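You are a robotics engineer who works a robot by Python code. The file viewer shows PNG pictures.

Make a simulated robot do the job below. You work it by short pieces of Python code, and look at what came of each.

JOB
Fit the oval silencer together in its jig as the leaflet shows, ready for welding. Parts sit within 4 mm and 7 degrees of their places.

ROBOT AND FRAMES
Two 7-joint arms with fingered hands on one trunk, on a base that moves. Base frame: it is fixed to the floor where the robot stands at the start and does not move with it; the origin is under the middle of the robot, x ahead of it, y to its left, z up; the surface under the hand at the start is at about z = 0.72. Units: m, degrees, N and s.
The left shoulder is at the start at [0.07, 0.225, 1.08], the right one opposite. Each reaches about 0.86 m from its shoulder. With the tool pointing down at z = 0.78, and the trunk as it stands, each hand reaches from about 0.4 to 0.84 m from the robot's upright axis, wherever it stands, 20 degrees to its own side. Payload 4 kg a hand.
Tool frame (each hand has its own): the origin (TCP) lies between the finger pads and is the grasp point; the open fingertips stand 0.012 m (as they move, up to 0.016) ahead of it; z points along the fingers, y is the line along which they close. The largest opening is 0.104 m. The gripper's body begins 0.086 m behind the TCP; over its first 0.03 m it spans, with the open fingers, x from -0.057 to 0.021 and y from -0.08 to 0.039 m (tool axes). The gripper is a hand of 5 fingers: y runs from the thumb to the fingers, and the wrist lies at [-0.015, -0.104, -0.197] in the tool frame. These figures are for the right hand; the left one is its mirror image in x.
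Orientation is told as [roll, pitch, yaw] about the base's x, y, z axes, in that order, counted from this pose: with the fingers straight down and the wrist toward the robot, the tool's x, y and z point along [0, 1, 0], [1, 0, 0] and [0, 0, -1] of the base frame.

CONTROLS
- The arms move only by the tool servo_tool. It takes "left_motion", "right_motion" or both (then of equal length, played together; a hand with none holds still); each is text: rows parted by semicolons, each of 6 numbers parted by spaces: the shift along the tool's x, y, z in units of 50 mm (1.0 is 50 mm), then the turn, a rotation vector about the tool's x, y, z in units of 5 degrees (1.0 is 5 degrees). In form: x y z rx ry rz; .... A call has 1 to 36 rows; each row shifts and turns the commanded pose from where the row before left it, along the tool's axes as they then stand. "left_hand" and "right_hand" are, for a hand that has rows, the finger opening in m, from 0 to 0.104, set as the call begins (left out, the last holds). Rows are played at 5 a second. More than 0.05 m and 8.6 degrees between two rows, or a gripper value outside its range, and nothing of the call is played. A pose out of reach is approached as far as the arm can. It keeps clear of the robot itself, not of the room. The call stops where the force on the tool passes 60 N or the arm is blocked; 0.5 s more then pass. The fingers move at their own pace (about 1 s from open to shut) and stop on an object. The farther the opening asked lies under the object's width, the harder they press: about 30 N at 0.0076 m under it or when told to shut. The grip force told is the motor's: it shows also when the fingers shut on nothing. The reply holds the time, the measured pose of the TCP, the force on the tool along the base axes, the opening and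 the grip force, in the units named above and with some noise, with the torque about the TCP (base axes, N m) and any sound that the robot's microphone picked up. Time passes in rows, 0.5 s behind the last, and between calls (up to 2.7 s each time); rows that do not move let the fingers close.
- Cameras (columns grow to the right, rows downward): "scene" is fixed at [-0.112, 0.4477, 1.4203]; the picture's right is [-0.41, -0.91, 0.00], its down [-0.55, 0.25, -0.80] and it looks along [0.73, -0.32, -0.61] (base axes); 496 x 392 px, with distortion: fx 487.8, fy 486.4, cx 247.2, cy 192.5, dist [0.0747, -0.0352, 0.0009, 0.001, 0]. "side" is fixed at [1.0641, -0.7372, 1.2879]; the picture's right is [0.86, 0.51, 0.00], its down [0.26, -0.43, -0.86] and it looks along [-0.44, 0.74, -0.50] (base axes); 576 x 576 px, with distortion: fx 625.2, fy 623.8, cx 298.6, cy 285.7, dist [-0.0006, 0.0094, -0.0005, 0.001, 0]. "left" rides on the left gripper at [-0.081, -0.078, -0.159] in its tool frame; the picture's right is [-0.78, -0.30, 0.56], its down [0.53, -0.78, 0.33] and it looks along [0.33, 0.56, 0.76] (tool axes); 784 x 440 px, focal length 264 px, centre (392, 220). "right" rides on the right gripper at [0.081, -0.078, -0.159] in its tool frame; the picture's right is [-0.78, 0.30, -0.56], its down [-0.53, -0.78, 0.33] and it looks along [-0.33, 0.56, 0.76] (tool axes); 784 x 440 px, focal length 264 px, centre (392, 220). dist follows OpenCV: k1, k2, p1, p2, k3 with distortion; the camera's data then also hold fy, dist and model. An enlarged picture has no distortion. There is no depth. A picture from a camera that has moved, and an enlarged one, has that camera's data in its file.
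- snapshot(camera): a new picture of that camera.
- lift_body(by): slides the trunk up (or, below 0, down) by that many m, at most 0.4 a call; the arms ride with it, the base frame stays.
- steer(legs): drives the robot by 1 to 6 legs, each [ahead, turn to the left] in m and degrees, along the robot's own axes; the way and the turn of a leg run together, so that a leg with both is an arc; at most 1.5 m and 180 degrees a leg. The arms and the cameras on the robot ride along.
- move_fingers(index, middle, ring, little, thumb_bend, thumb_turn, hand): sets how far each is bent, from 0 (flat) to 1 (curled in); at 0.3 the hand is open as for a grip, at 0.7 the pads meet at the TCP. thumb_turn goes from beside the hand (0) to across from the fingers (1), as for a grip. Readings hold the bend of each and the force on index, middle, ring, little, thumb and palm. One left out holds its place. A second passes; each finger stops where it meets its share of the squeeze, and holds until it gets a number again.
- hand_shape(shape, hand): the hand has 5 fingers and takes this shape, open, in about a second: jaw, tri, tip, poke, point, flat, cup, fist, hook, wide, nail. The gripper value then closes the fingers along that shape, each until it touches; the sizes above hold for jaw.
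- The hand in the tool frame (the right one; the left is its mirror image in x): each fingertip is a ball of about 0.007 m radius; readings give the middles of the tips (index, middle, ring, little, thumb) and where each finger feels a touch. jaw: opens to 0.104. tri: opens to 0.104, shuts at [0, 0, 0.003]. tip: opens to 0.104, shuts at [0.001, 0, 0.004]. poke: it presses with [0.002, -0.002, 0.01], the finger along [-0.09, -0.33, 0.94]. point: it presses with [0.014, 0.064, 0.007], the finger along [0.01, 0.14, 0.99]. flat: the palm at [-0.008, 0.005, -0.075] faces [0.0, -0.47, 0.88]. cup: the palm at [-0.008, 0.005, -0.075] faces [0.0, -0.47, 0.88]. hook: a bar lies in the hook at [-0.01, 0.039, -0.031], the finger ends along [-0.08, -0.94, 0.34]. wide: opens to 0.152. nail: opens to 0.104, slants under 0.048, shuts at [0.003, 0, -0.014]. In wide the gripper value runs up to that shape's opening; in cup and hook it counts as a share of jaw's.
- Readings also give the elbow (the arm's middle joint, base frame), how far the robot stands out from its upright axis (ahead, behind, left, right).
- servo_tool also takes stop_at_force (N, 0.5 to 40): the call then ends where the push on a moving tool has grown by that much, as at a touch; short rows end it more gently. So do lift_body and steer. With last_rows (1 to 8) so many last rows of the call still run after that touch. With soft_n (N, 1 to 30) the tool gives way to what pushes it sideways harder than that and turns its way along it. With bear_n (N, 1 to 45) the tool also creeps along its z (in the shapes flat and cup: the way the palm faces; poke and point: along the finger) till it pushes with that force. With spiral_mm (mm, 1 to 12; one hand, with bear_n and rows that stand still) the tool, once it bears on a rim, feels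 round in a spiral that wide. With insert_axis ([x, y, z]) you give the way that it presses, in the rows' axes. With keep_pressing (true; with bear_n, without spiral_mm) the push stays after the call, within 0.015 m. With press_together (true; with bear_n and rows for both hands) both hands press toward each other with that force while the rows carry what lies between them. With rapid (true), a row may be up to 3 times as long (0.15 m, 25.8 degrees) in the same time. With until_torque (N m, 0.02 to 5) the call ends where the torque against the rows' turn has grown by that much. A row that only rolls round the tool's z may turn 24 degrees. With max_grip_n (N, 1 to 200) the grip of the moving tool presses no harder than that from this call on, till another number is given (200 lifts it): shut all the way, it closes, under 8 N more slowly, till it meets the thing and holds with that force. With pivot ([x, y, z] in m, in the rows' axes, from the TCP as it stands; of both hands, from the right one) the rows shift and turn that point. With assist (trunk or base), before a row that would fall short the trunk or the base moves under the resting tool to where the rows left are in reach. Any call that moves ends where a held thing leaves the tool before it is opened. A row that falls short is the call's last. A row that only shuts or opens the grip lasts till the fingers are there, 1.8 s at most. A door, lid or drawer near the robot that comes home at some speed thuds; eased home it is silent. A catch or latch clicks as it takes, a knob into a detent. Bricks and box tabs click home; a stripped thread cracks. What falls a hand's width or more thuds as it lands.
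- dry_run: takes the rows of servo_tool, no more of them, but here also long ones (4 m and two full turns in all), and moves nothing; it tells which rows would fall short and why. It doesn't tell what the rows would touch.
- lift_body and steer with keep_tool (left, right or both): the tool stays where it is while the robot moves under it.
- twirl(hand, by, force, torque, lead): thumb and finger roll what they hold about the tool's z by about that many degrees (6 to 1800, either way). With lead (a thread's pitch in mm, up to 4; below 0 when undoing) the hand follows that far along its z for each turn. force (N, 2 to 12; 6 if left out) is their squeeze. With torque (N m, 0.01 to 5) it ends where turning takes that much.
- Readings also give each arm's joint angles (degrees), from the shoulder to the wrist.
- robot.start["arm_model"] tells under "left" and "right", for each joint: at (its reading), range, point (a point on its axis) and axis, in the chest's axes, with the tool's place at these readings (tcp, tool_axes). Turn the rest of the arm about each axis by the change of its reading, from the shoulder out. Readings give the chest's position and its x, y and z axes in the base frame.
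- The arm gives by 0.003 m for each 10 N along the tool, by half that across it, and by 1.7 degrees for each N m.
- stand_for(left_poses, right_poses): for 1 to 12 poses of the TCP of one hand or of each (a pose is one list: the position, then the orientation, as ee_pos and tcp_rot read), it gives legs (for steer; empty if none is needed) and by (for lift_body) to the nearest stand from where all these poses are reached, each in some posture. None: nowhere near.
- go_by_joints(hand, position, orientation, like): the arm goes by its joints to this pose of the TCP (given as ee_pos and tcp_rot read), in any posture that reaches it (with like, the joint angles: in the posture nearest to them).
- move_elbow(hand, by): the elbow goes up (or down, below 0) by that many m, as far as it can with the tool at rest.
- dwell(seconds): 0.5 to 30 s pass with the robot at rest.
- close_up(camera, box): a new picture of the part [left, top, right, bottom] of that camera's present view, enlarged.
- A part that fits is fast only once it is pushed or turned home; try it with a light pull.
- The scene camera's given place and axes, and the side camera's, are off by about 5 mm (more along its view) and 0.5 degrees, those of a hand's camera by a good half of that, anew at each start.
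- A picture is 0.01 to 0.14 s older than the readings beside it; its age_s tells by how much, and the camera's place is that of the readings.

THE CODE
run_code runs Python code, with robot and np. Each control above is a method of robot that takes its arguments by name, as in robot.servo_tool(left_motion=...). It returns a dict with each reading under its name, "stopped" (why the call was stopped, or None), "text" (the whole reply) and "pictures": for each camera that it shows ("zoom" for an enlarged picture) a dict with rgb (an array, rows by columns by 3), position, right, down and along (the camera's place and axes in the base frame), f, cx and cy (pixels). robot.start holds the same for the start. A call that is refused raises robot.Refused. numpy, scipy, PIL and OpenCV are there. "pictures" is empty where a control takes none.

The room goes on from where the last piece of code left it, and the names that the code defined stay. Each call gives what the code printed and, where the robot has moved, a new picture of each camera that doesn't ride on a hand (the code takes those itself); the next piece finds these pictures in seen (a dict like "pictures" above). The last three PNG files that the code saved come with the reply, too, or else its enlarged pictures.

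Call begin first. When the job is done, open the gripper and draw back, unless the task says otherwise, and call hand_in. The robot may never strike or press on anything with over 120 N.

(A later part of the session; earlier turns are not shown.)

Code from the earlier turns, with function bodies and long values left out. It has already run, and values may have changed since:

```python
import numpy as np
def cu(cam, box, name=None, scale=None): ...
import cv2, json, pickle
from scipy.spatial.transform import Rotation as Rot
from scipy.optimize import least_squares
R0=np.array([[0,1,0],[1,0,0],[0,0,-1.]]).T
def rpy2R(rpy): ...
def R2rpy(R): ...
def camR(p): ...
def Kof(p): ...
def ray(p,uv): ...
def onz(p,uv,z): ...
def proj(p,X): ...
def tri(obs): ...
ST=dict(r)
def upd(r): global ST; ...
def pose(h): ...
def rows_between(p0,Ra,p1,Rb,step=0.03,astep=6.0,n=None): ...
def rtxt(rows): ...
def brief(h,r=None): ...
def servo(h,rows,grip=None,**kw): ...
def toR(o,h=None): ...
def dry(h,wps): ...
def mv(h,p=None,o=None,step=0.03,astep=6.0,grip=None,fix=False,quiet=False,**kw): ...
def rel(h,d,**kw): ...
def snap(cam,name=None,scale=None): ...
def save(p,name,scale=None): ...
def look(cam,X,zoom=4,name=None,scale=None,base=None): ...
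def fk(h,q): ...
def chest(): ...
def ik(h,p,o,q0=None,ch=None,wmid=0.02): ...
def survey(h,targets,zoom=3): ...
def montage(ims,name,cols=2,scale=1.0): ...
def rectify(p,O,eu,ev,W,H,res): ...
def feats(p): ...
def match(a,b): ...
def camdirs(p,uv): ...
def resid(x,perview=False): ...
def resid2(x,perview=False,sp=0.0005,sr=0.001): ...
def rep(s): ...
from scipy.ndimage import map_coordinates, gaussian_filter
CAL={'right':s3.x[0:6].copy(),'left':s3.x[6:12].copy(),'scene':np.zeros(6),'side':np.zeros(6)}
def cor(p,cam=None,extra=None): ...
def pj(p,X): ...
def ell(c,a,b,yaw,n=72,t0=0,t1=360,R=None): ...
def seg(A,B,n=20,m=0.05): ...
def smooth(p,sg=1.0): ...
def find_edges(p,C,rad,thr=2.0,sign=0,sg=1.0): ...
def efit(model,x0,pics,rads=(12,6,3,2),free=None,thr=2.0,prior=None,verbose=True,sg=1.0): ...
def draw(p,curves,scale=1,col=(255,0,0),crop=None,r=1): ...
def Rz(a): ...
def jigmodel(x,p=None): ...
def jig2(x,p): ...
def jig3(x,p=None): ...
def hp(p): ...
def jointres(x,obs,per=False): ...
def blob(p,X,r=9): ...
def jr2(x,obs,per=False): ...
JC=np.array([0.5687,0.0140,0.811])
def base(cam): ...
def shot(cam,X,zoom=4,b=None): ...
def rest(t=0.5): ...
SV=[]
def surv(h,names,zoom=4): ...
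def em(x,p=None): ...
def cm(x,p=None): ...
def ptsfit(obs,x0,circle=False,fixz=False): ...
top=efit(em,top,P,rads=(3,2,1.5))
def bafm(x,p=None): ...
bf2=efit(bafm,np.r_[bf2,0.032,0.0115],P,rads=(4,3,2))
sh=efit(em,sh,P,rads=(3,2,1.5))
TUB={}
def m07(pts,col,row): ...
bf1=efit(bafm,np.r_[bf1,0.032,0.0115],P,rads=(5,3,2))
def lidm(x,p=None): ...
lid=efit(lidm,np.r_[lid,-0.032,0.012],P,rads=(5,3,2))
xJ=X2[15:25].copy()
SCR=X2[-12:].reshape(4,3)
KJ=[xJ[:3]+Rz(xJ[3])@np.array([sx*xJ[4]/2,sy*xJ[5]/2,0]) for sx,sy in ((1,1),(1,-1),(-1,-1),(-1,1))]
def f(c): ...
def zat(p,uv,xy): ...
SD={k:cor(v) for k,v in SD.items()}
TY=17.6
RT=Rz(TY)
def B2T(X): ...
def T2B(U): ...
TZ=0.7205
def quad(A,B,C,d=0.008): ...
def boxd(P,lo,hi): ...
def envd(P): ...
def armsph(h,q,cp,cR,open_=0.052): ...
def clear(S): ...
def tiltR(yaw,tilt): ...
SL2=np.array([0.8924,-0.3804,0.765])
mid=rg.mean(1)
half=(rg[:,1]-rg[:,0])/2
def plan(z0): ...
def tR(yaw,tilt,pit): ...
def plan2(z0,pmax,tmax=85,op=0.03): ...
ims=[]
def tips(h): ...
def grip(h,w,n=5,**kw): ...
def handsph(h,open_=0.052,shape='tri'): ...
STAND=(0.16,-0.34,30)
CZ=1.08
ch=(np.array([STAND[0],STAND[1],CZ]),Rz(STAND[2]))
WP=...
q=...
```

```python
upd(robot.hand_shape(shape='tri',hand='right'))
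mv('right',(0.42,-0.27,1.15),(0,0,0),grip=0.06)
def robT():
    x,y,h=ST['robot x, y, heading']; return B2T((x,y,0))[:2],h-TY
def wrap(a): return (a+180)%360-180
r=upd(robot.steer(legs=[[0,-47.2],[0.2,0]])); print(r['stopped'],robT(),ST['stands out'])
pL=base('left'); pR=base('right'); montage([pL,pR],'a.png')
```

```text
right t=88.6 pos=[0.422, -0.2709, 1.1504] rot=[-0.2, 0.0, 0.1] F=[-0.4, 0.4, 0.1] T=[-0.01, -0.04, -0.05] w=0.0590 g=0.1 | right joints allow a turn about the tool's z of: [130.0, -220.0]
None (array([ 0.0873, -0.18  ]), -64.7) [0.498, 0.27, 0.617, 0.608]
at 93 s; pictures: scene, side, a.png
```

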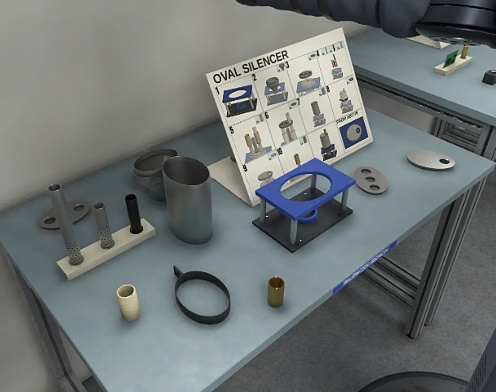

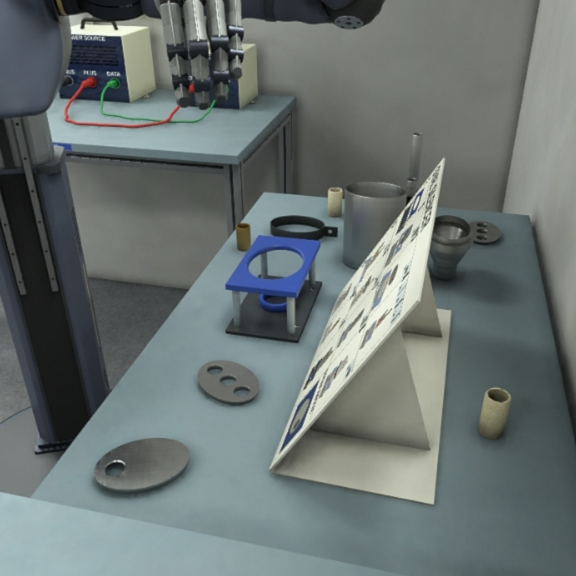

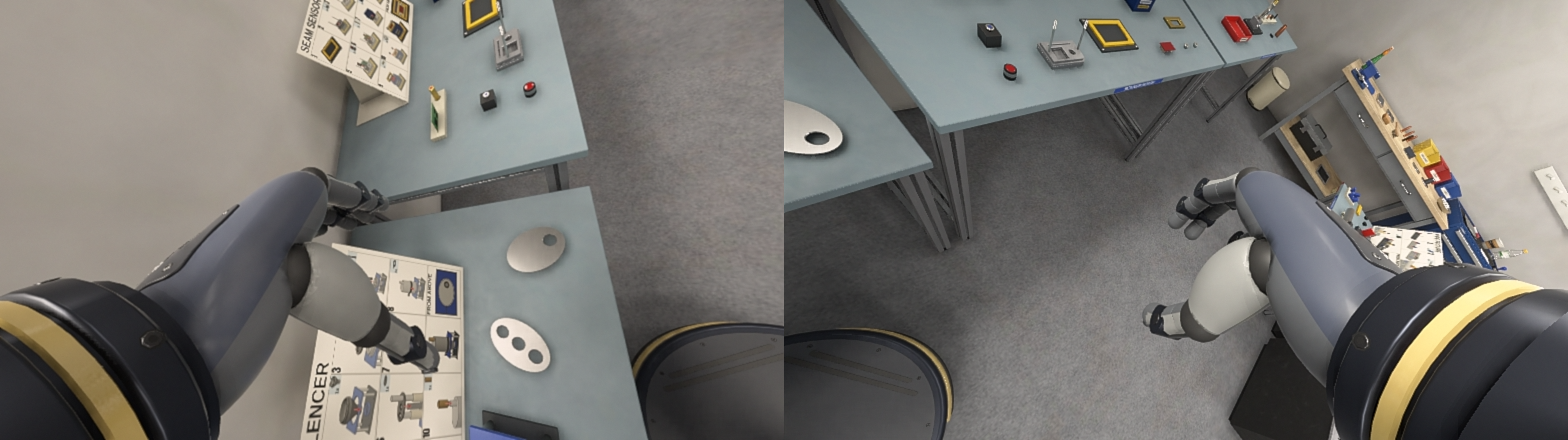

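```python
print('box',B2T(onz(pR,[(446,420),(488,340)],0.0)),B2T(onz(pR,[(446,420),(488,340)],0.3)))
print('legs',B2T(onz(pR,[(160,250),(180,240)],0.0)))
SC={n:shot('scene',X,z) for n,X,z in [('jig',JC-[0,0,0.02],4),('baffle1',bf1[:3],6),('lid',lid[:3],6),('tubes',TUB['M'][:3],3.5),('cone',top[:3],5),('brass',(0.39,0.175,0.745),6),('sleeve1',(0.47,0.42,0.75),6)]}
montage([draw(SC['jig'],jig3(xJ)[:4]+[SCR]),draw(SC['baffle1'],bafm(bf1)),draw(SC['lid'],lidm(lid)),draw(SC['tubes'],[cm(x)[0] for x in TUB.values()]+bafm(bf2)),draw(SC['cone'],em(top)+em(sh)),SC['brass']],'a.png',3)
```

```text
box [[-1.1195 -1.1467  0.    ]
 [-1.1507 -1.7454  0.    ]] [[-0.8493 -1.0146  0.3   ]
 [-0.8734 -1.4761  0.3   ]]
legs [[ 0.4089 -0.6359  0.    ]
 [ 0.4101 -0.7061  0.    ]]
at 93 s; pictures: a.png
```

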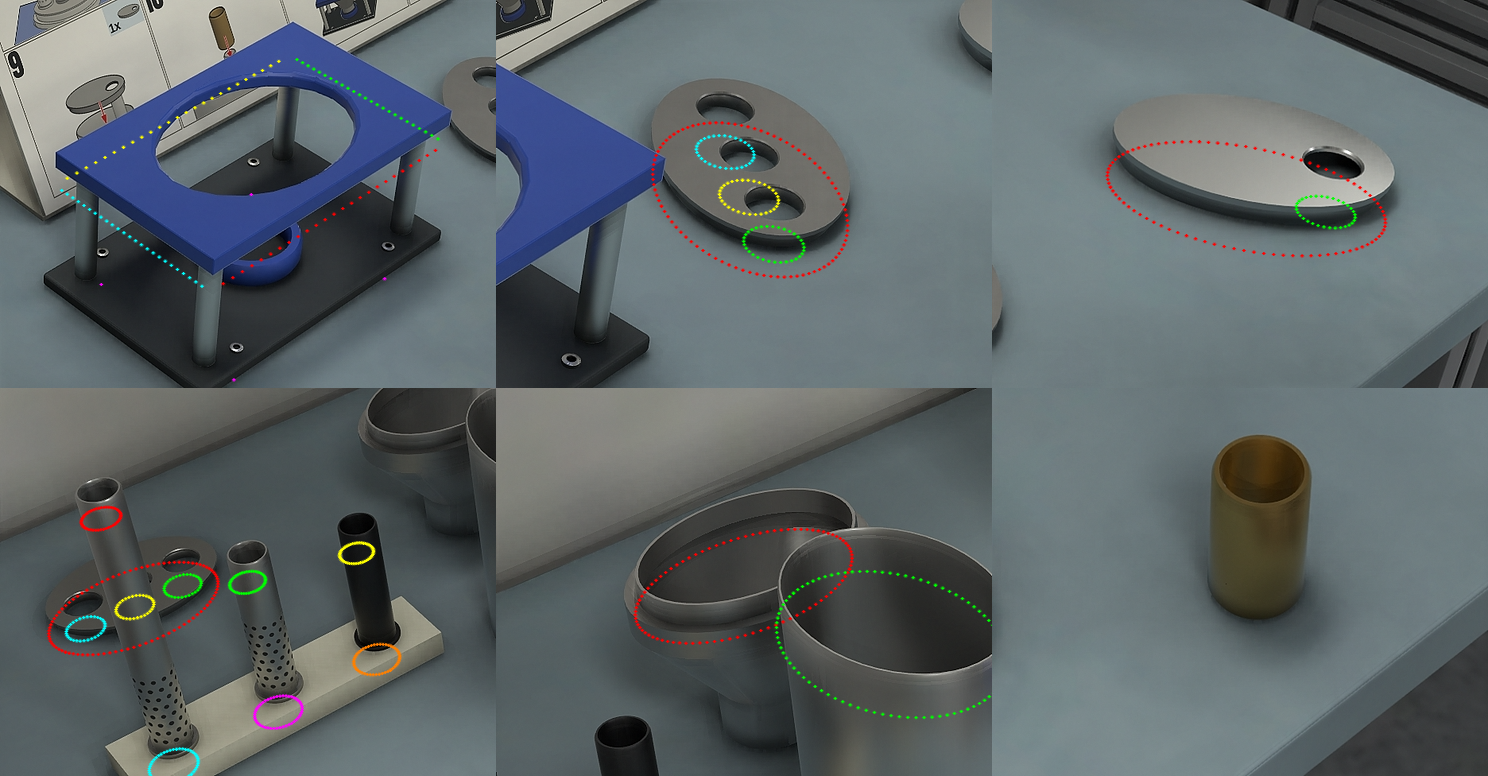

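```python
obs_=[(SC['jig'],KJ[0],(212,260),3),(SC['jig'],KJ[1],(56,152),3),(SC['jig'],KJ[2],(293,22),3),(SC['jig'],KJ[3],(451,112),3),
(SC['jig'],SCR[0],(236.5,347),3),(SC['jig'],SCR[1],(388.5,245.5),3),(SC['jig'],SCR[2],(102.5,252),3),(SC['jig'],SCR[3],(253.5,161.5),3),
(SC['baffle1'],np.r_[bf1[:2],0.7295],(749-496,155),1),(SC['lid'],lid[:3]+lid[6]*Rz(lid[5])[:,0],(1333-992,162),1),(SC['tubes'],TUB['L'][:3],(98,490-388),1.5),(SC['tubes'],TUB['M'][:3],(248,552-388),1.5),(SC['tubes'],TUB['B'][:3],(357,524-388),1.5)]
def f(c):
    CAL['scene']=c
    return np.r_[np.concatenate([(pj(cor(p),X)[0]-uv)*w/3 for p,X,uv,w in obs_]),c[:3]/0.007,c[3:]/0.012]
s=least_squares(f,np.zeros(6),x_scale=1e-3); f(s.x); print(s.x[:3]*1000,np.degrees(s.x[3:]),s.fun.round(1))
SC={k:cor(v) for k,v in SC.items()}
X,res=tri([(SC['brass'],(1261-992,470-388)),(SD['brass'],(865-576,803-576))]); print('brass top',X,res,B2T(X))
BRS=efit(cm,np.r_[X,0.0115],[SC['brass'],SD['brass']],rads=(4,2)); print(BRS)
pos,hd=robT(); d=np.array(STAND[:2])-pos; a=np.degrees(np.arctan2(d[1],d[0]))
r=upd(robot.steer(legs=[[0,float(wrap(a-hd))],[float(np.linalg.norm(d)),0]])); print(r['stopped'],robT())
if not r['stopped']:
    r=upd(robot.steer(legs=[[0,float(STAND[2]-robT()[1])]])); print(r['stopped'],robT())
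print(ST['chest position'],ST['left_ee_pos'],ST['right_ee_pos'],ST['left_elbow'],ST['right_elbow'])
montage([draw(SC['brass'],cm(BRS)),SC['sleeve1']],'a.png')
```

```text
[-0.9953 -0.2963  4.5698] [-0.9871 -0.0093 -0.0678] [ 0.8 -0.4  0.4  0.4 -0.2 -0.1 -1.  -1.2 -0.6  0.6 -1.1  1.   0.6 -0.2  0.2  0.3  1.6 -0.8  0.3  0.2  0.7 -0.6 -0.5  0.5 -0.3 -0.1 -0.1 -0.   0.7 -1.4 -0.
 -0.1]
brass top [0.3912 0.1701 0.7706] [0.0002 0.0002] [0.4243 0.0439 0.7706]
 pic 0 inl 40/48 med 0.11; pic 1 inl 32/48 med 0.22;
[0.3907 0.17   0.771  0.0122]
None (array([ 0.1566, -0.3434]), -65.7)
None (array([ 0.154 , -0.3418]), 30.0)
[0.2527, -0.2773, 1.2296] [0.3121, 0.2353, 1.1523] [0.7357, -0.147, 1.1505] [-0.0441, 0.2033, 1.2071] [0.7728, -0.5007, 1.2251]
at 100 s; pictures: scene, side, a.png
```

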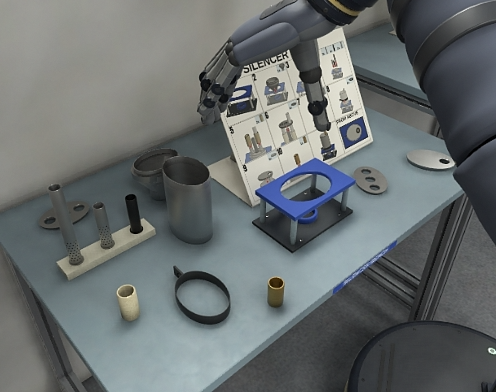

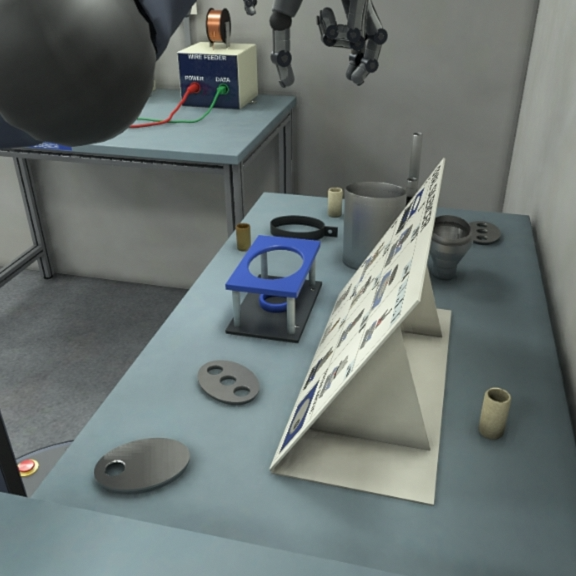

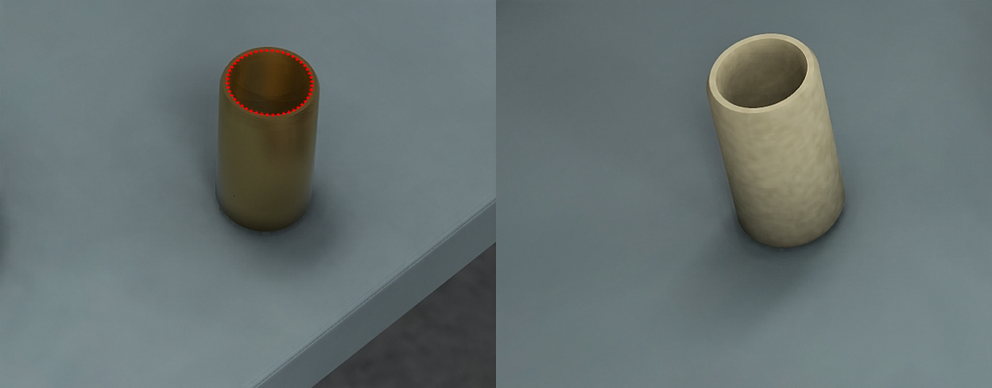

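```python
X,res=tri([(SC['sleeve1'],(762-496,73)),(SD['band'],(1669-1152,672-576))]); print(X,res)
SL1=efit(cm,np.r_[X,0.0125],[SC['sleeve1'],SD['band'],SV[0]['sleeve1']],rads=(4,2)); print('sleeve1',SL1,B2T(SL1[:3]))
X=onz(SD['sleeve2'],(330,739-576),SL1[2]); S2=efit(cm,np.r_[X,SL1[3]],[SD['sleeve2']],rads=(5,3,2),free=[0,1]); print('sleeve2',S2,B2T(S2[:3]))
o=[draw(SD['sleeve2'],cm(S2)+[ell(np.r_[S2[:2],TZ],0.015,0.015,0)]),draw(SC['sleeve1'],cm(SL1)+[ell(np.r_[SL1[:2],TZ],0.015,0.015,0)])]
def jigfit(p,rads=(10,5,2)):
    def m(x,p=None): return jig3(np.r_[xJ[:2]+x[:2],xJ[2]+x[2],xJ[3]+x[3],xJ[4:]])[:4]
    x=efit(m,np.zeros(4),[p],rads=rads,free=[0,1,3]); return x,m(x)
pj_=shot('right',JC,2.5); x,M=jigfit(pj_); print('jig offset',x[:3]*1000,x[3]); o.append(draw(pj_,M))
montage(o,'a.png',3)
def chT():
    cp,cR=chest(); return B2T(cp),RT.T@cR
def clr(h='right',op=None):
    op=op or ST[h+'_grip_width']/2
    S,t,R,pts=armsph(h,ST[h+'_joint angles'],*chT(),op)
    print('  T',B2T(pose(h)[0]).round(4),'elbow',B2T(ST[h+'_elbow']).round(2),'q',np.round(ST[h+'_joint angles']),{k:(float(round(v.min(),3)),int(v.argmin())) for k,v in clear(S).items()})
def mvT(h,U,yaw,tilt=0,pit=0,**kw): return mv(h,T2B(U),RT@tR(yaw,tilt,pit),**kw)
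def dryT(h,L): 
    t=dry(h,[(T2B(w[0]),RT@tR(w[1],w[2] if len(w)>2 else 0,w[3] if len(w)>3 else 0)) for w in L]); print(t.split('\n')[0])
clr()
dryT('right',[((0.76,-0.60,1.15),25,30),((0.85,-0.62,1.12),25,47)])
```

```text
[0.4689 0.4114 0.7803] [0.0002 0.0002]
 pic 0 inl 47/48 med 0.08; pic 1 inl 23/48 med 0.69; pic 2 inl 13/48 med 0.90;
sleeve1 [0.4691 0.4117 0.7806 0.0128] [0.5717 0.2506 0.7806]
 pic 0 inl 46/48 med 0.10;
sleeve2 [ 0.9658 -0.0967  0.7806  0.0128] [ 0.8913 -0.3842  0.7806]
 pic 0 inl 82/100 med 0.06;
jig offset [ 2.1515 -0.1733  0.    ] -0.12285841541829992
  T [ 0.6568 -0.3626  1.1505] elbow [ 0.59 -0.71  1.23] q [ 81.  73. -52. 135.  77. -95.  58.] {'leaf': (0.174, 1), 'wall': (0.288, 8), 'nb': (0.351, 24), 'nbstuff': (0.304, 24), 'table': (0.418, 0)}
every row is in reach
at 100 s; pictures: scene, side
```

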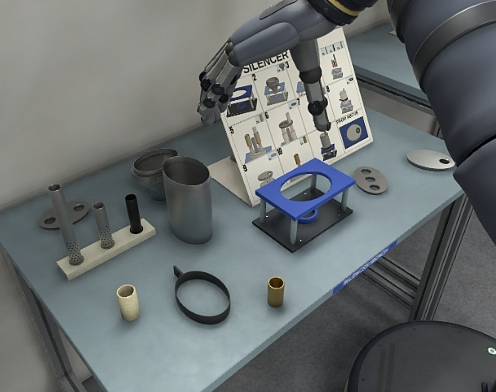

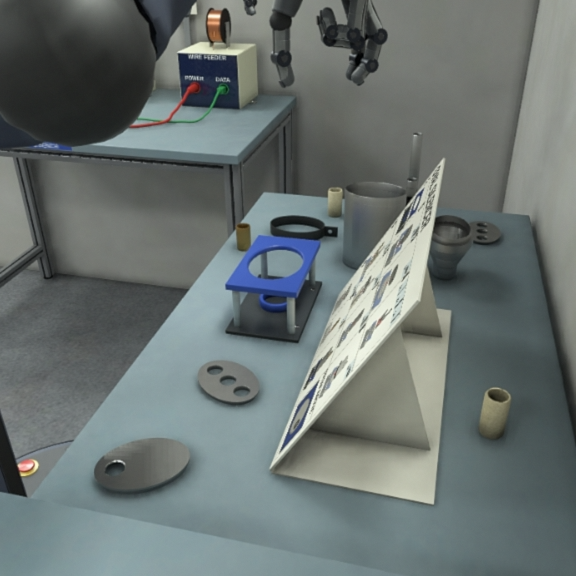

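View /workdir/runs/start0/a.png

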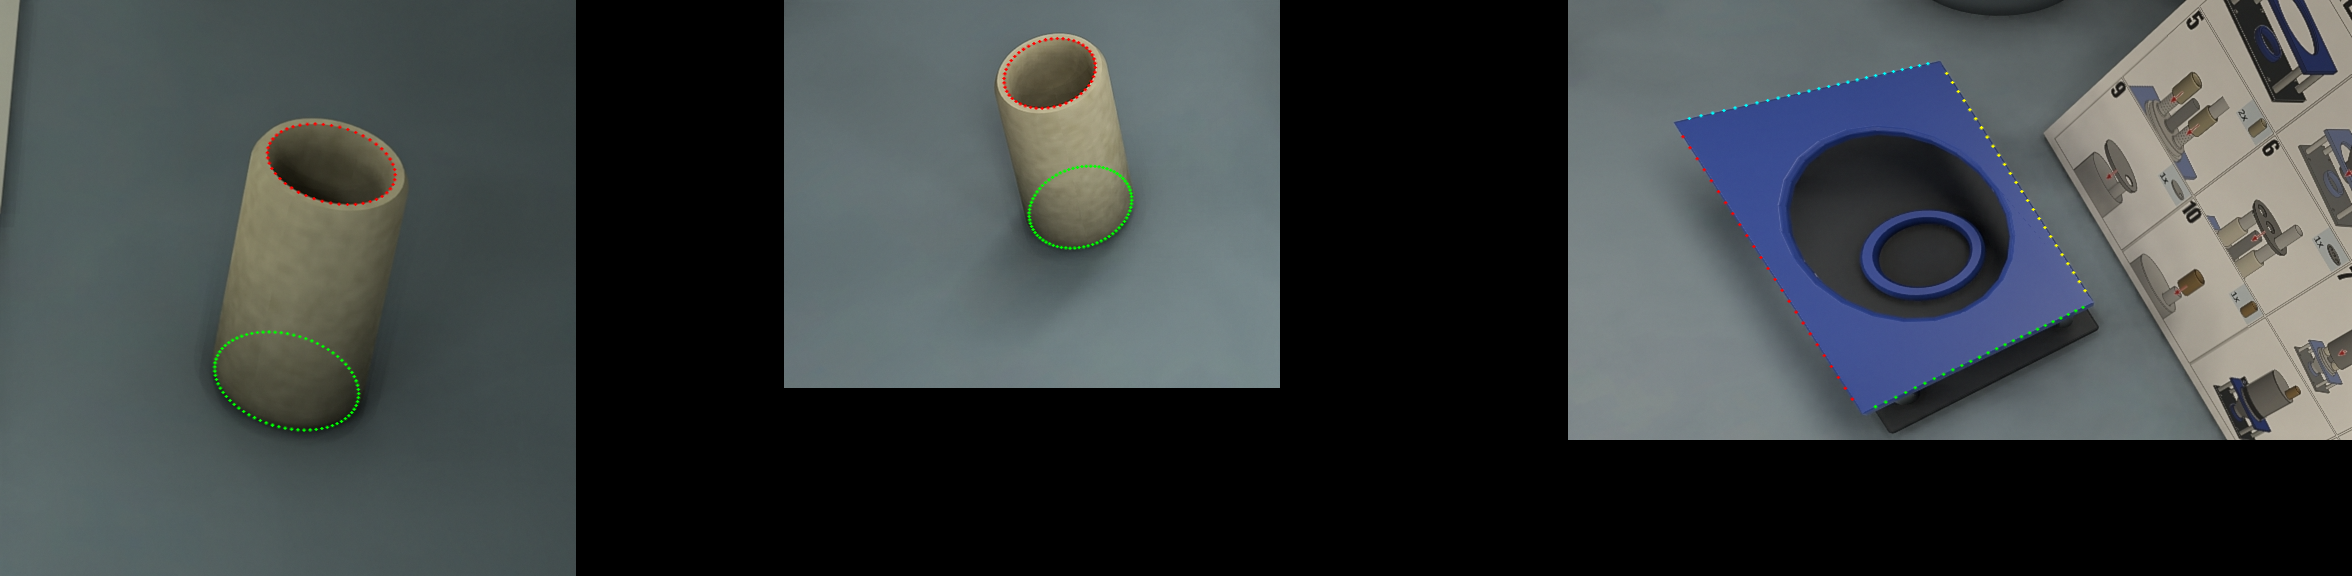

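```python
mvT('right',(0.76,-0.55,1.15),25,30); clr()
mvT('right',(0.86,-0.56,1.12),25,47); clr()
p=base('right'); save(p,'a.png',1.5)
```

```text
right t=101.6 pos=[0.891, -0.2953, 1.15] rot=[29.7, 0.0, 42.8] F=[0.6, 0.1, -0.8] T=[0.02, 0.03, 0.01] w=0.0590 g=0.1 | right joints allow a turn about the tool's z of: [80.0, -100.0]
  T [ 0.76   -0.5509  1.15  ] elbow [ 0.43 -0.81  1.26] q [ 74. 106. -64. 101. 122. -62.   7.] {'leaf': (0.146, 1), 'wall': (0.171, 11), 'nb': (0.346, 4), 'nbstuff': (0.325, 23), 'table': (0.414, 1)}
right t=103.6 pos=[0.9903, -0.2727, 1.1208] rot=[47.3, 0.0, 42.1] F=[0.3, -0.3, -0.1] T=[-0.02, -0.06, 0.03] w=0.0590 g=0.0 | right joints allow a turn about the tool's z of: [110.0, -50.0]
  T [ 0.8615 -0.5594  1.1208] elbow [ 0.52 -0.77  1.22] q [ 73.  88. -69.  67. 141. -67.  -9.] {'leaf': (0.134, 4), 'wall': (0.067, 11), 'nb': (0.305, 3), 'nbstuff': (0.299, 24), 'table': (0.382, 1)}
at 104 s; pictures: scene, side, a.png
```

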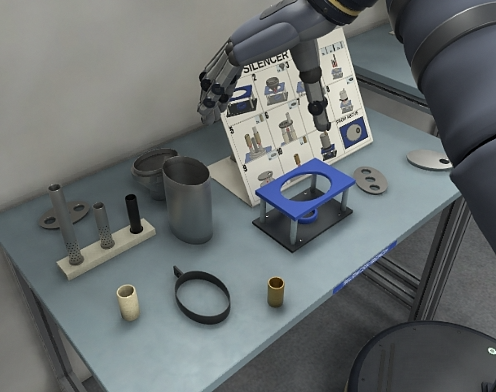

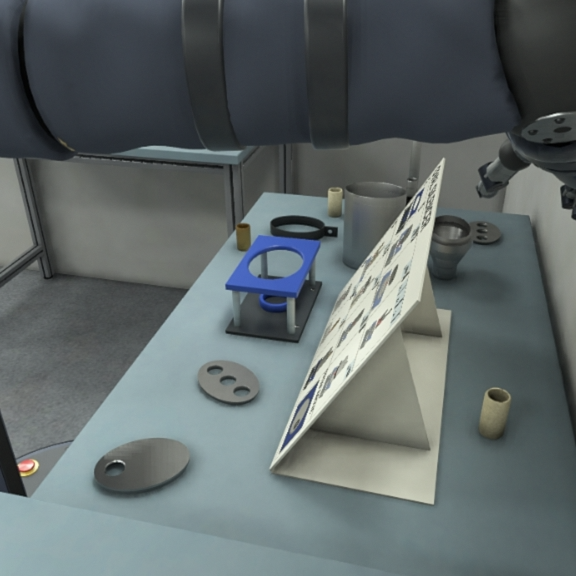

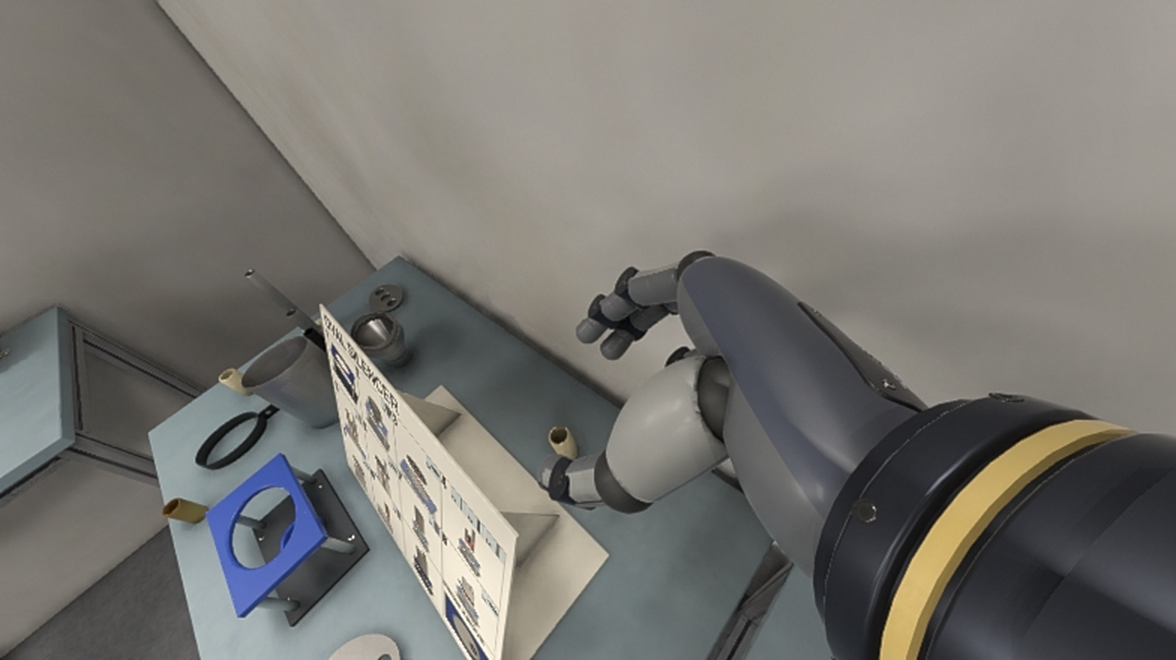

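```python
mvT('right',(0.875,-0.575,1.12),25,47,quiet=True); clr()
r=upd(robot.lift_body(by=-0.08)); clr()
r=upd(robot.lift_body(by=-0.07)); clr(); print(r['stopped'],ST['chest position'])
mvT('right',(0.885,-0.53,0.92),25,47,step=0.015); clr()
p=base('right'); z=shot('right',S2[:3],5,p); montage([p,draw(z,cm(S2))],'a.png')
```

```text
T [ 0.8751 -0.5743  1.1185] elbow [ 0.54 -0.76  1.22] q [ 74.  85. -68.  59. 139. -72. -12.] {'leaf': (0.145, 4), 'wall': (0.052, 11), 'nb': (0.301, 3), 'nbstuff': (0.291, 3), 'table': (0.381, 1)}
  T [ 0.8738 -0.5734  1.041 ] elbow [ 0.54 -0.76  1.15] q [ 71.  85. -65.  59. 139. -72. -12.] {'leaf': (0.09, 4), 'wall': (0.053, 11), 'nb': (0.225, 3), 'nbstuff': (0.22, 24), 'table': (0.303, 1)}
  T [ 0.875  -0.5734  0.9693] elbow [ 0.54 -0.76  1.08] q [ 76.  85. -72.  59. 140. -72. -12.] {'leaf': (0.08, 4), 'wall': (0.051, 11), 'nb': (0.158, 3), 'nbstuff': (0.152, 24), 'table': (0.232, 1)}
None [0.2527, -0.2765, 1.0823]
right t=109.5 pos=[1.0039, -0.2386, 0.923] rot=[47.4, -0.2, 42.7] F=[-0.2, -0.7, 1.1] T=[-0.01, 0.02, 0.0] w=0.0590 g=0.1 | right joints allow a turn about the tool's z of: [120.0, -40.0]
  T [ 0.8848 -0.531   0.923 ] elbow [ 0.55 -0.75  1.07] q [ 70.  82. -74.  62. 144. -62. -15.] {'leaf': (0.082, 5), 'wall': (0.042, 11), 'nb': (0.139, 9), 'nbstuff': (0.142, 24), 'table': (0.184, 1)}
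at 110 s; pictures: scene, side, a.png
```

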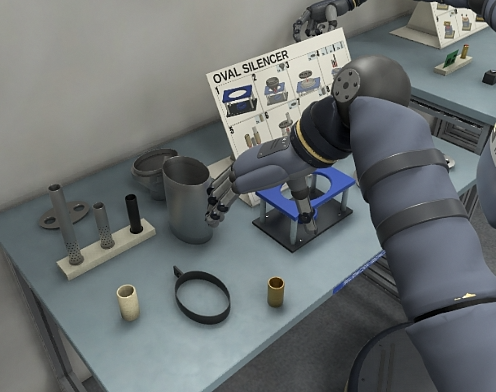

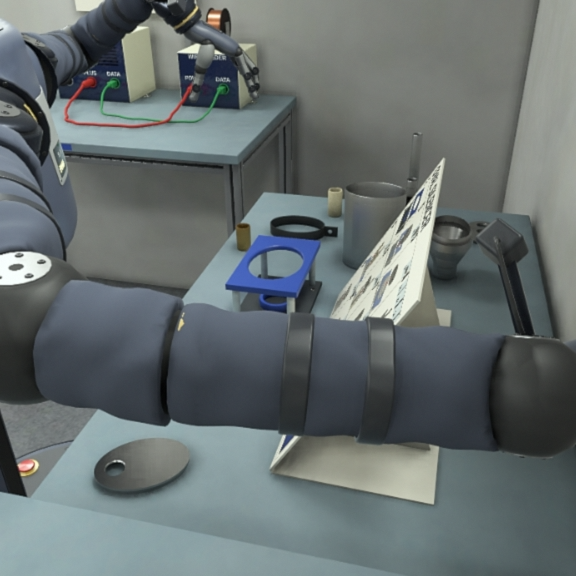

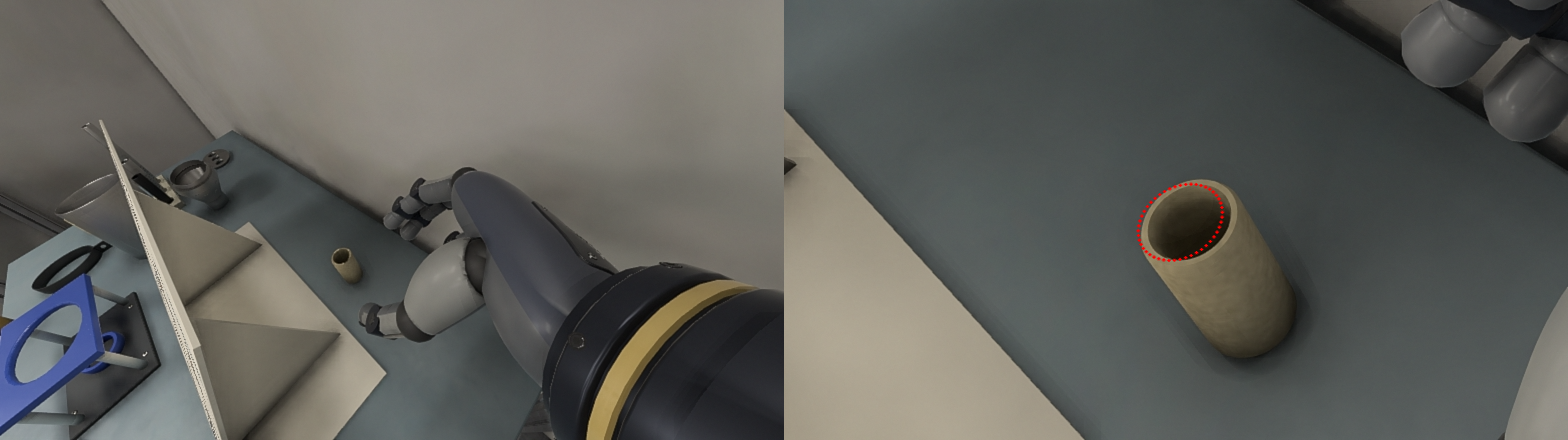

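```python
S2h=efit(cm,S2,[z],rads=(9,5,3,2),free=[0,1]); print(S2h,B2T(S2h[:3]))
mvT('right',(0.891,-0.48,0.865),25,47,step=0.012); clr()
def drawS(p,S,scale=1.5):
    im=cv2.resize(p['rgb'],None,fx=scale,fy=scale,interpolation=cv2.INTER_CUBIC)
    X=T2B(S[:,:3]); uv=pj(p,X); d=(X-p['position'])@p['along']
    for (u,v),r,dd in zip(uv,S[:,3],d):
        if dd>0.05: cv2.circle(im,(int(u*scale),int(v*scale)),int(r/dd*p['f']*scale),(255,255,0),1)
    return im
S,_,_,_=armsph('right',ST['right_joint angles'],*chT(),0.03)
save(drawS(base('side'),S),'a.png')
p=base('right'); z=shot('right',S2h[:3],5,p); montage([p,draw(z,cm(S2h))],'b.png')
```

```text
pic 0 inl 15/48 med 0.47;
[ 0.9682 -0.0967  0.7806  0.0128] [ 0.8936 -0.3849  0.7806]
right t=111.3 pos=[0.9925, -0.1892, 0.8609] rot=[46.7, 0.2, 42.8] F=[0.5, -0.2, -0.4] T=[0.01, 0.01, 0.04] w=0.0590 g=0.1 | right joints allow a turn about the tool's z of: [120.0, -40.0]
  T [ 0.8888 -0.4804  0.8609] elbow [ 0.57 -0.73  1.05] q [ 64.  77. -75.  64. 146. -53. -18.] {'leaf': (0.06, 14), 'wall': (0.036, 11), 'nb': (0.115, 13), 'nbstuff': (0.125, 32), 'table': (0.123, 1)}
at 111 s; pictures: scene, side, a.png, b.png
```

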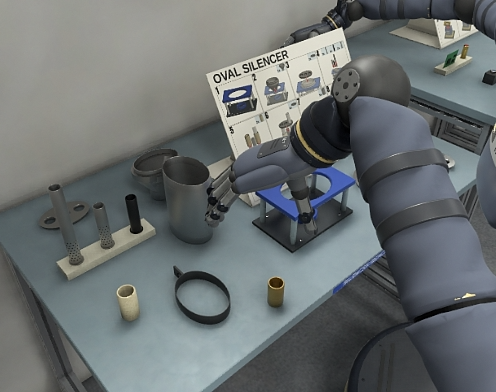

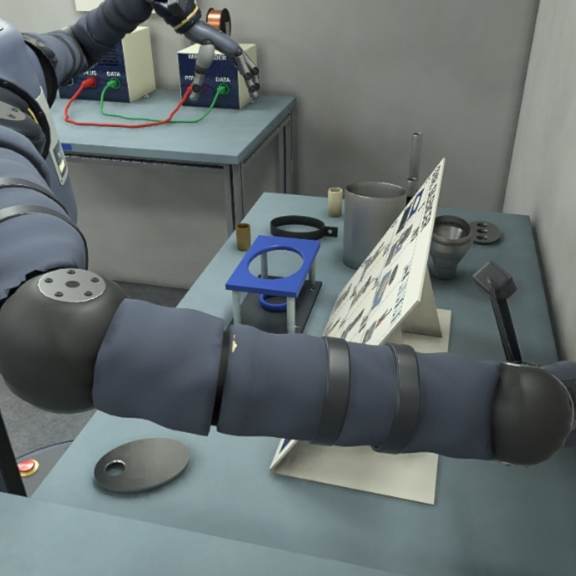

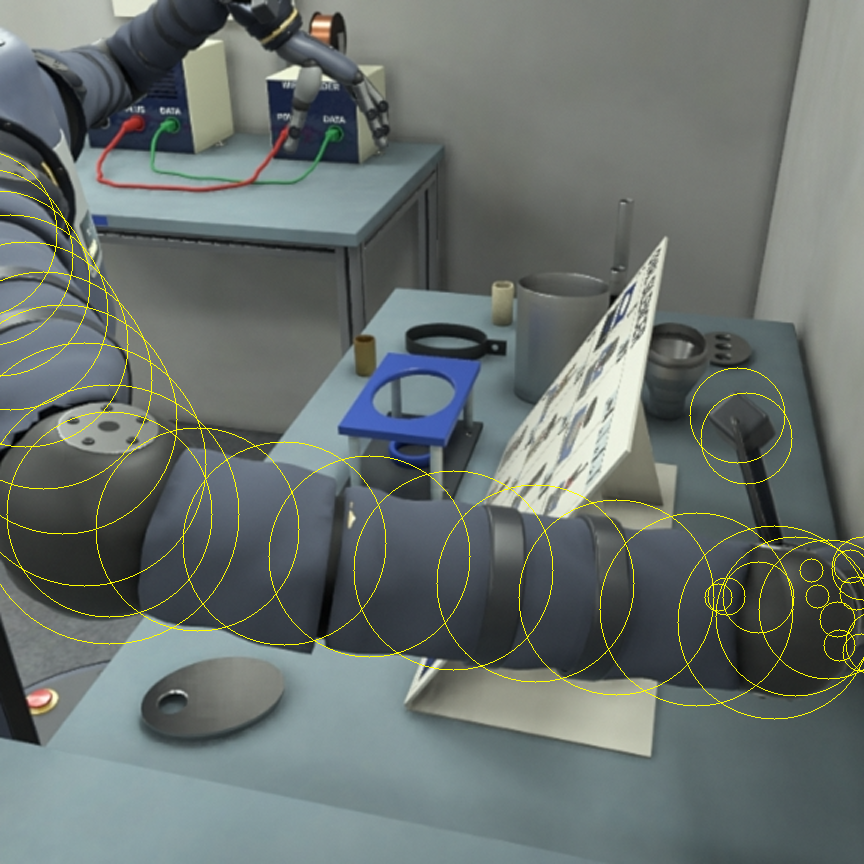

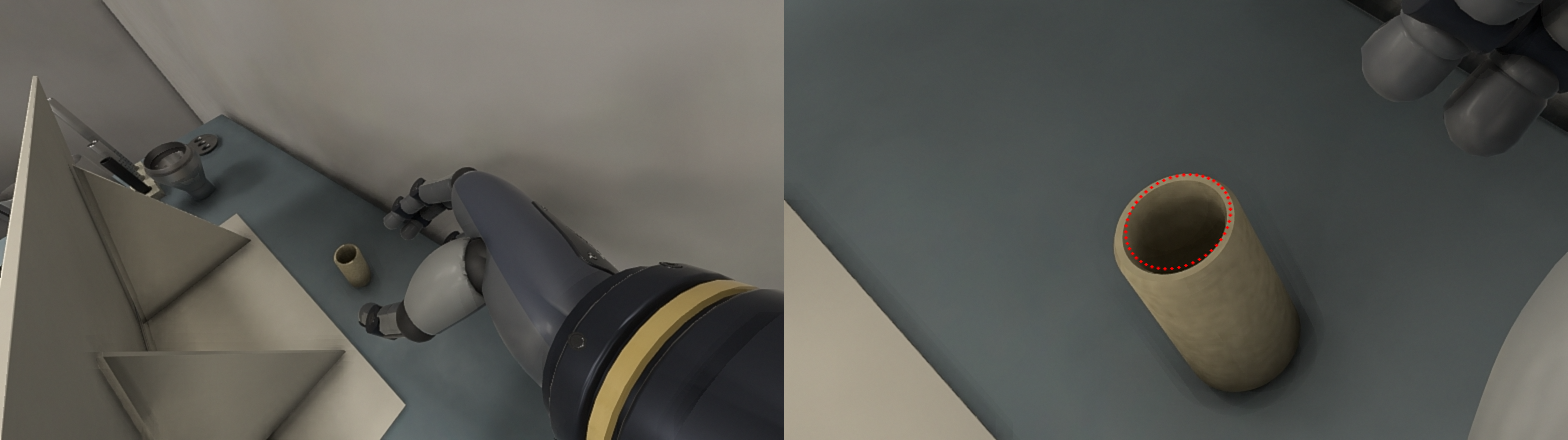

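```python
def escore(p,curves,sg=1.0,cap=12):
    im=smooth(p,sg); tot=0
    for C in curves:
        sign=0
        if isinstance(C,tuple): C,sign=C
        uv=pj(p,C); tg=np.gradient(uv,axis=0); tg/=np.linalg.norm(tg,axis=1,keepdims=True)+1e-9; nr=np.c_[tg[:,1],-tg[:,0]]
        A=uv+nr; B=uv-nr
        d=np.stack([map_coordinates(im[...,c],[A[:,1],A[:,0]],order=1,mode='nearest')-map_coordinates(im[...,c],[B[:,1],B[:,0]],order=1,mode='nearest') for c in range(3)],-1)/2
        g=np.linalg.norm(d,axis=1)/np.sqrt(3) if sign==0 else sign*d.mean(1)
        tot+=np.tanh(g/cap*2).sum()
    return tot
def gsearch(model,x0,pics,idx=(0,1),rng=0.004,stp=0.0004,sg=1.5):
    best=None; g=np.arange(-rng,rng+1e-9,stp)
    for a in g:
        for b in g:
            x=np.array(x0,float); x[idx[0]]+=a; x[idx[1]]+=b
            sc_=sum(escore(p,model(x,p),sg) for p in pics)
            if best is None or sc_>best[0]: best=(sc_,x)
    return best[1]
def gfit(model,x0,pics,free=(0,1),rng=0.004,stp=0.0004,rads=(3,2),**kw):
    return efit(model,gsearch(model,x0,pics,rng=rng,stp=stp),pics,rads=rads,free=free,**kw)
# circles run counter-clockwise seen from above: sign=+1 means brighter outside
def slm(x,p=None): return [(ell(x[:3],x[3],x[3],0,48),1)]
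print(escore(SD['sleeve2'],slm(S2)))
S2h=gfit(slm,S2h,[z]); print(S2h,B2T(S2h[:3]))
_mv=mv
def mv(h,p=None,o=None,step=0.03,astep=6.0,grip=None,fix=False,quiet=False,tail=2,**kw):
    p0,Ra=pose(h); p=p0 if p is None else np.array(p,float); Rb=toR(o,h)
    rows=rows_between(p0,Ra,p,Rb,step,astep)+[np.zeros(6)]*tail
    for i in range(0,len(rows),36):
        r=servo(h,rows[i:i+36],grip,**kw)
        if r['stopped']: break
    if fix and not r['stopped']:
        for k in range(2):
            p0,Ra=pose(h); e=np.linalg.norm(p-p0); ea=np.degrees(np.linalg.norm(Rot.from_matrix(Ra.T@Rb).as_rotvec()))
            if (e<0.0003 and ea<0.15) or e>0.01 or ea>3: break
            r=servo(h,rows_between(p0,Ra,p,Rb)+[np.zeros(6)]*2)
    if not quiet: brief(h,r)
    return r
def brief(h,r=None):
    r=r or ST
    s='%s t=%.1f pos=%s rot=%s F=%s T=%s w=%.4f g=%.1f'%(h,r['clock'],r[h+'_ee_pos'],r[h+'_tcp_rot'],r.get(h+'_mean force',r[h+'_ft_force']),r[h+'_wrist_torque'],r[h+'_grip_width'],r[h+'_grip_force'])
    if r.get('stopped'): s+=' STOPPED: %s'%r['stopped']
    known=('clock','left_','right_','trunk travel','robot x','stands out','chest','left joints allow','right joints allow')
    ex=[l for l in r['text'].split('\n') if not l.startswith(known)]
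    if ex: s+=' | '+' | '.join(ex)
    print(s)
rest(); brief('right')
G=B2T(np.r_[S2h[:2],0.762]); Rg=tiltR(25,47)
mvT('right',G-0.065*Rg[:,2]+[0,0,0.01],25,47,step=0.01,fix=True); clr()
mvT('right',G-0.035*Rg[:,2],25,47,step=0.008,fix=True); clr()
p=base('right'); z=shot('right',S2h[:3],4,p); x=gfit(slm,S2h,[z]); print(x,B2T(x[:3])); montage([p,draw(z,slm(x))],'b.png')
```

```text
-45.672356
 pic 0 inl 11/48 med 0.37;
[ 0.9669 -0.0957  0.7806  0.0128] [ 0.8927 -0.3836  0.7806]
right t=111.8 pos=[0.9925, -0.1893, 0.8613] rot=[46.6, 0.1, 42.8] F=[-0.26, 0.34, 0.43] T=[-0.01, -0.01, -0.01] w=0.0590 g=0.0
right t=115.5 pos=[0.9993, -0.1284, 0.816] rot=[46.7, -0.2, 42.6] F=[0.5, 0.22, 0.17] T=[0.0, -0.02, -0.01] w=0.0590 g=0.0
  T [ 0.9137 -0.4245  0.816 ] elbow [ 0.59 -0.69  1.02] q [ 62.  67. -74.  57. 145. -49. -19.] {'leaf': (0.049, 15), 'wall': (0.013, 11), 'nb': (0.103, 33), 'nbstuff': (0.121, 24), 'table': (0.078, 1)}
right t=118.4 pos=[0.9838, -0.1153, 0.785] rot=[46.9, 0.2, 42.5] F=[-0.23, 0.64, 0.18] T=[-0.03, 0.0, 0.01] w=0.0590 g=0.1
  T [ 0.9029 -0.4074  0.785 ] elbow [ 0.59 -0.69  1.  ] q [ 57.  66. -71.  59. 144. -45. -19.] {'leaf': (0.039, 15), 'wall': (0.025, 11), 'nb': (0.091, 33), 'nbstuff': (0.109, 24), 'table': (0.048, 1)}
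 pic 0 inl 11/48 med 0.41;
[ 0.9678 -0.099   0.7806  0.0128] [ 0.8926 -0.387   0.7806]
at 118 s; pictures: scene, side, b.png
```

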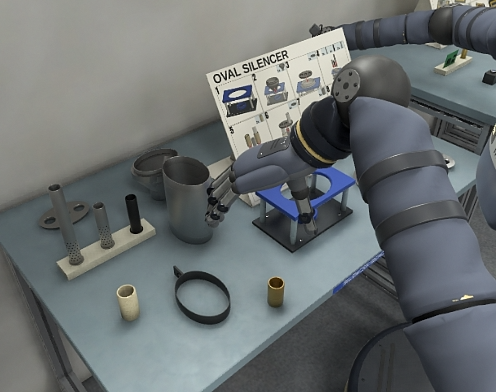

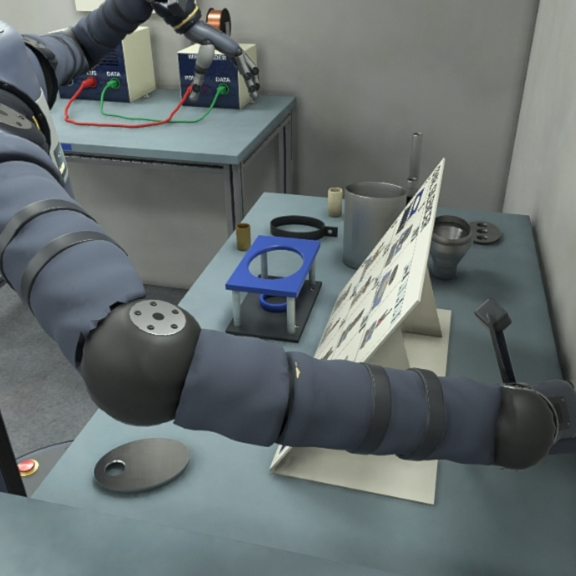

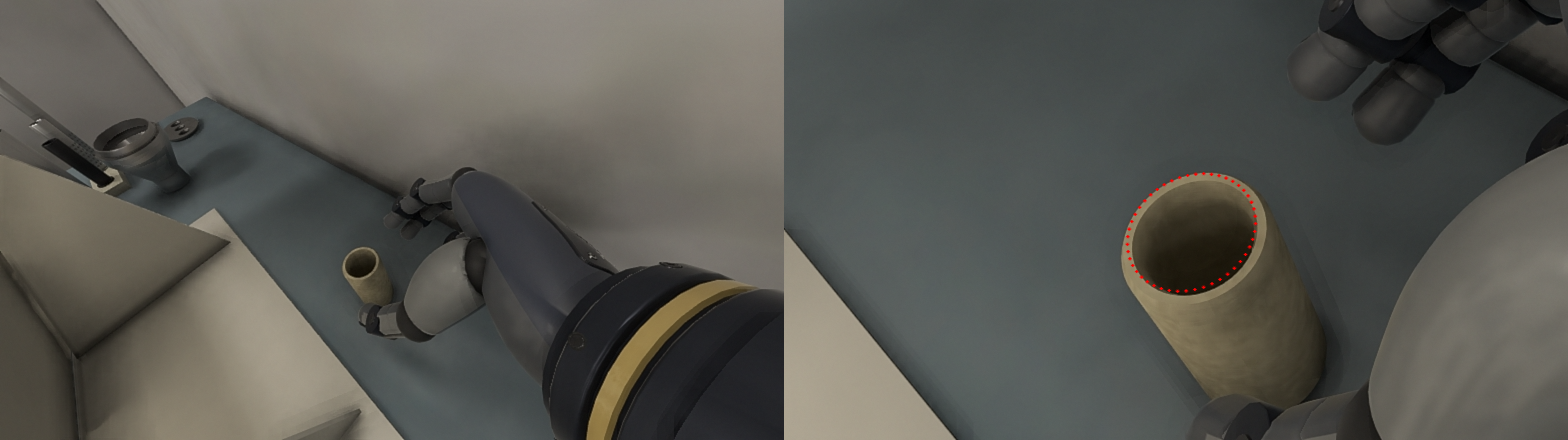

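```python
BO_=-1  # brighter outside
def slm(x,p=None): return [(ell(x[:3],x[3],x[3],0,48),BO_)]
x=gfit(slm,S2h,[z]); print(x,B2T(x[:3]))
x2=efit(slm,x,[z],rads=(3,2),free=[0,1,3]); print(x2)
x3=efit(slm,x,[z],rads=(3,2),free=[0,1,2]); print(x3)
S2h=x
montage([draw(z,slm(x)+[pose('right')[0]+tips('right')@pose('right')[1].T],r=2)],'b.png',1)
```

```text
pic 0 inl 16/48 med 0.45;
[ 0.9676 -0.1001  0.7806  0.0128] [ 0.892  -0.388   0.7806]
 pic 0 inl 46/48 med 0.07;
[ 0.9678 -0.1005  0.7806  0.0124]
 pic 0 inl 46/48 med 0.07;
[ 0.9678 -0.097   0.7755  0.0128]
at 118 s; pictures: b.png
```

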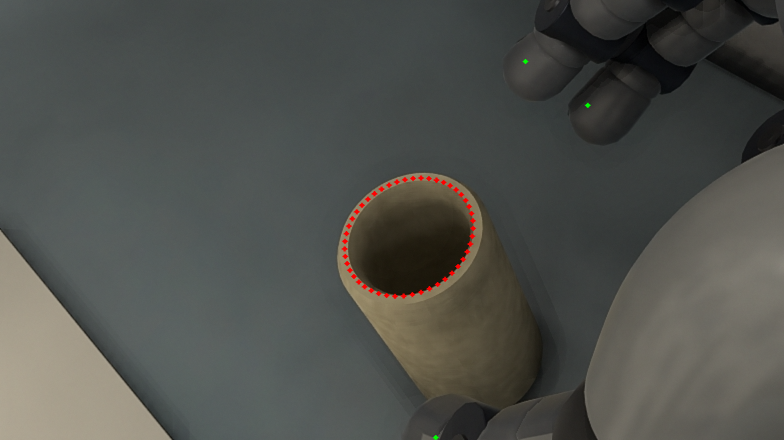

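```python
G=np.array([0.8925,-0.3838,0.760])
mvT('right',G,25,47,step=0.006,stop_at_force=4); clr(); print(ST['right_finger forces'])
p=base('right'); z=shot('right',S2h[:3]-[0,0,0.015],3.5,p); x=efit(slm,gsearch(slm,x2,[z]),[z],rads=(5,3,2),free=[0,1,3]); print(x,B2T(x[:3]))
x=efit(slm,np.r_[x[:3],0.0128],[z],rads=(5,3,2),free=[0,1,2]); print(x,B2T(x[:3]))
def tipsB(h): return pose(h)[0]+tips(h)@pose(h)[1].T
montage([p,draw(z,slm(x)+[tipsB('right')],r=2)],'b.png',2)
```

```text
right t=120.5 pos=[0.9649, -0.0964, 0.761] rot=[46.9, 0.2, 42.5] F=[0.07, 0.36, 0.11] T=[-0.02, 0.01, 0.02] w=0.0590 g=0.0
  T [ 0.8906 -0.3836  0.761 ] elbow [ 0.59 -0.68  0.99] q [ 54.  64. -70.  62. 143. -40. -20.] {'leaf': (0.039, 15), 'wall': (0.036, 11), 'nb': (0.089, 31), 'nbstuff': (0.104, 24), 'table': (0.023, 1)}
[0.0, 0.0, 0.1, 0.0, 0.1, 0.0]
 pic 0 inl 47/48 med 0.06;
[ 0.9673 -0.0986  0.7806  0.0126] [ 0.8922 -0.3865  0.7806]
 pic 0 inl 48/48 med 0.06;
[ 0.9677 -0.0969  0.7781  0.0128] [ 0.8931 -0.385   0.7781]
at 120 s; pictures: scene, side, b.png
```

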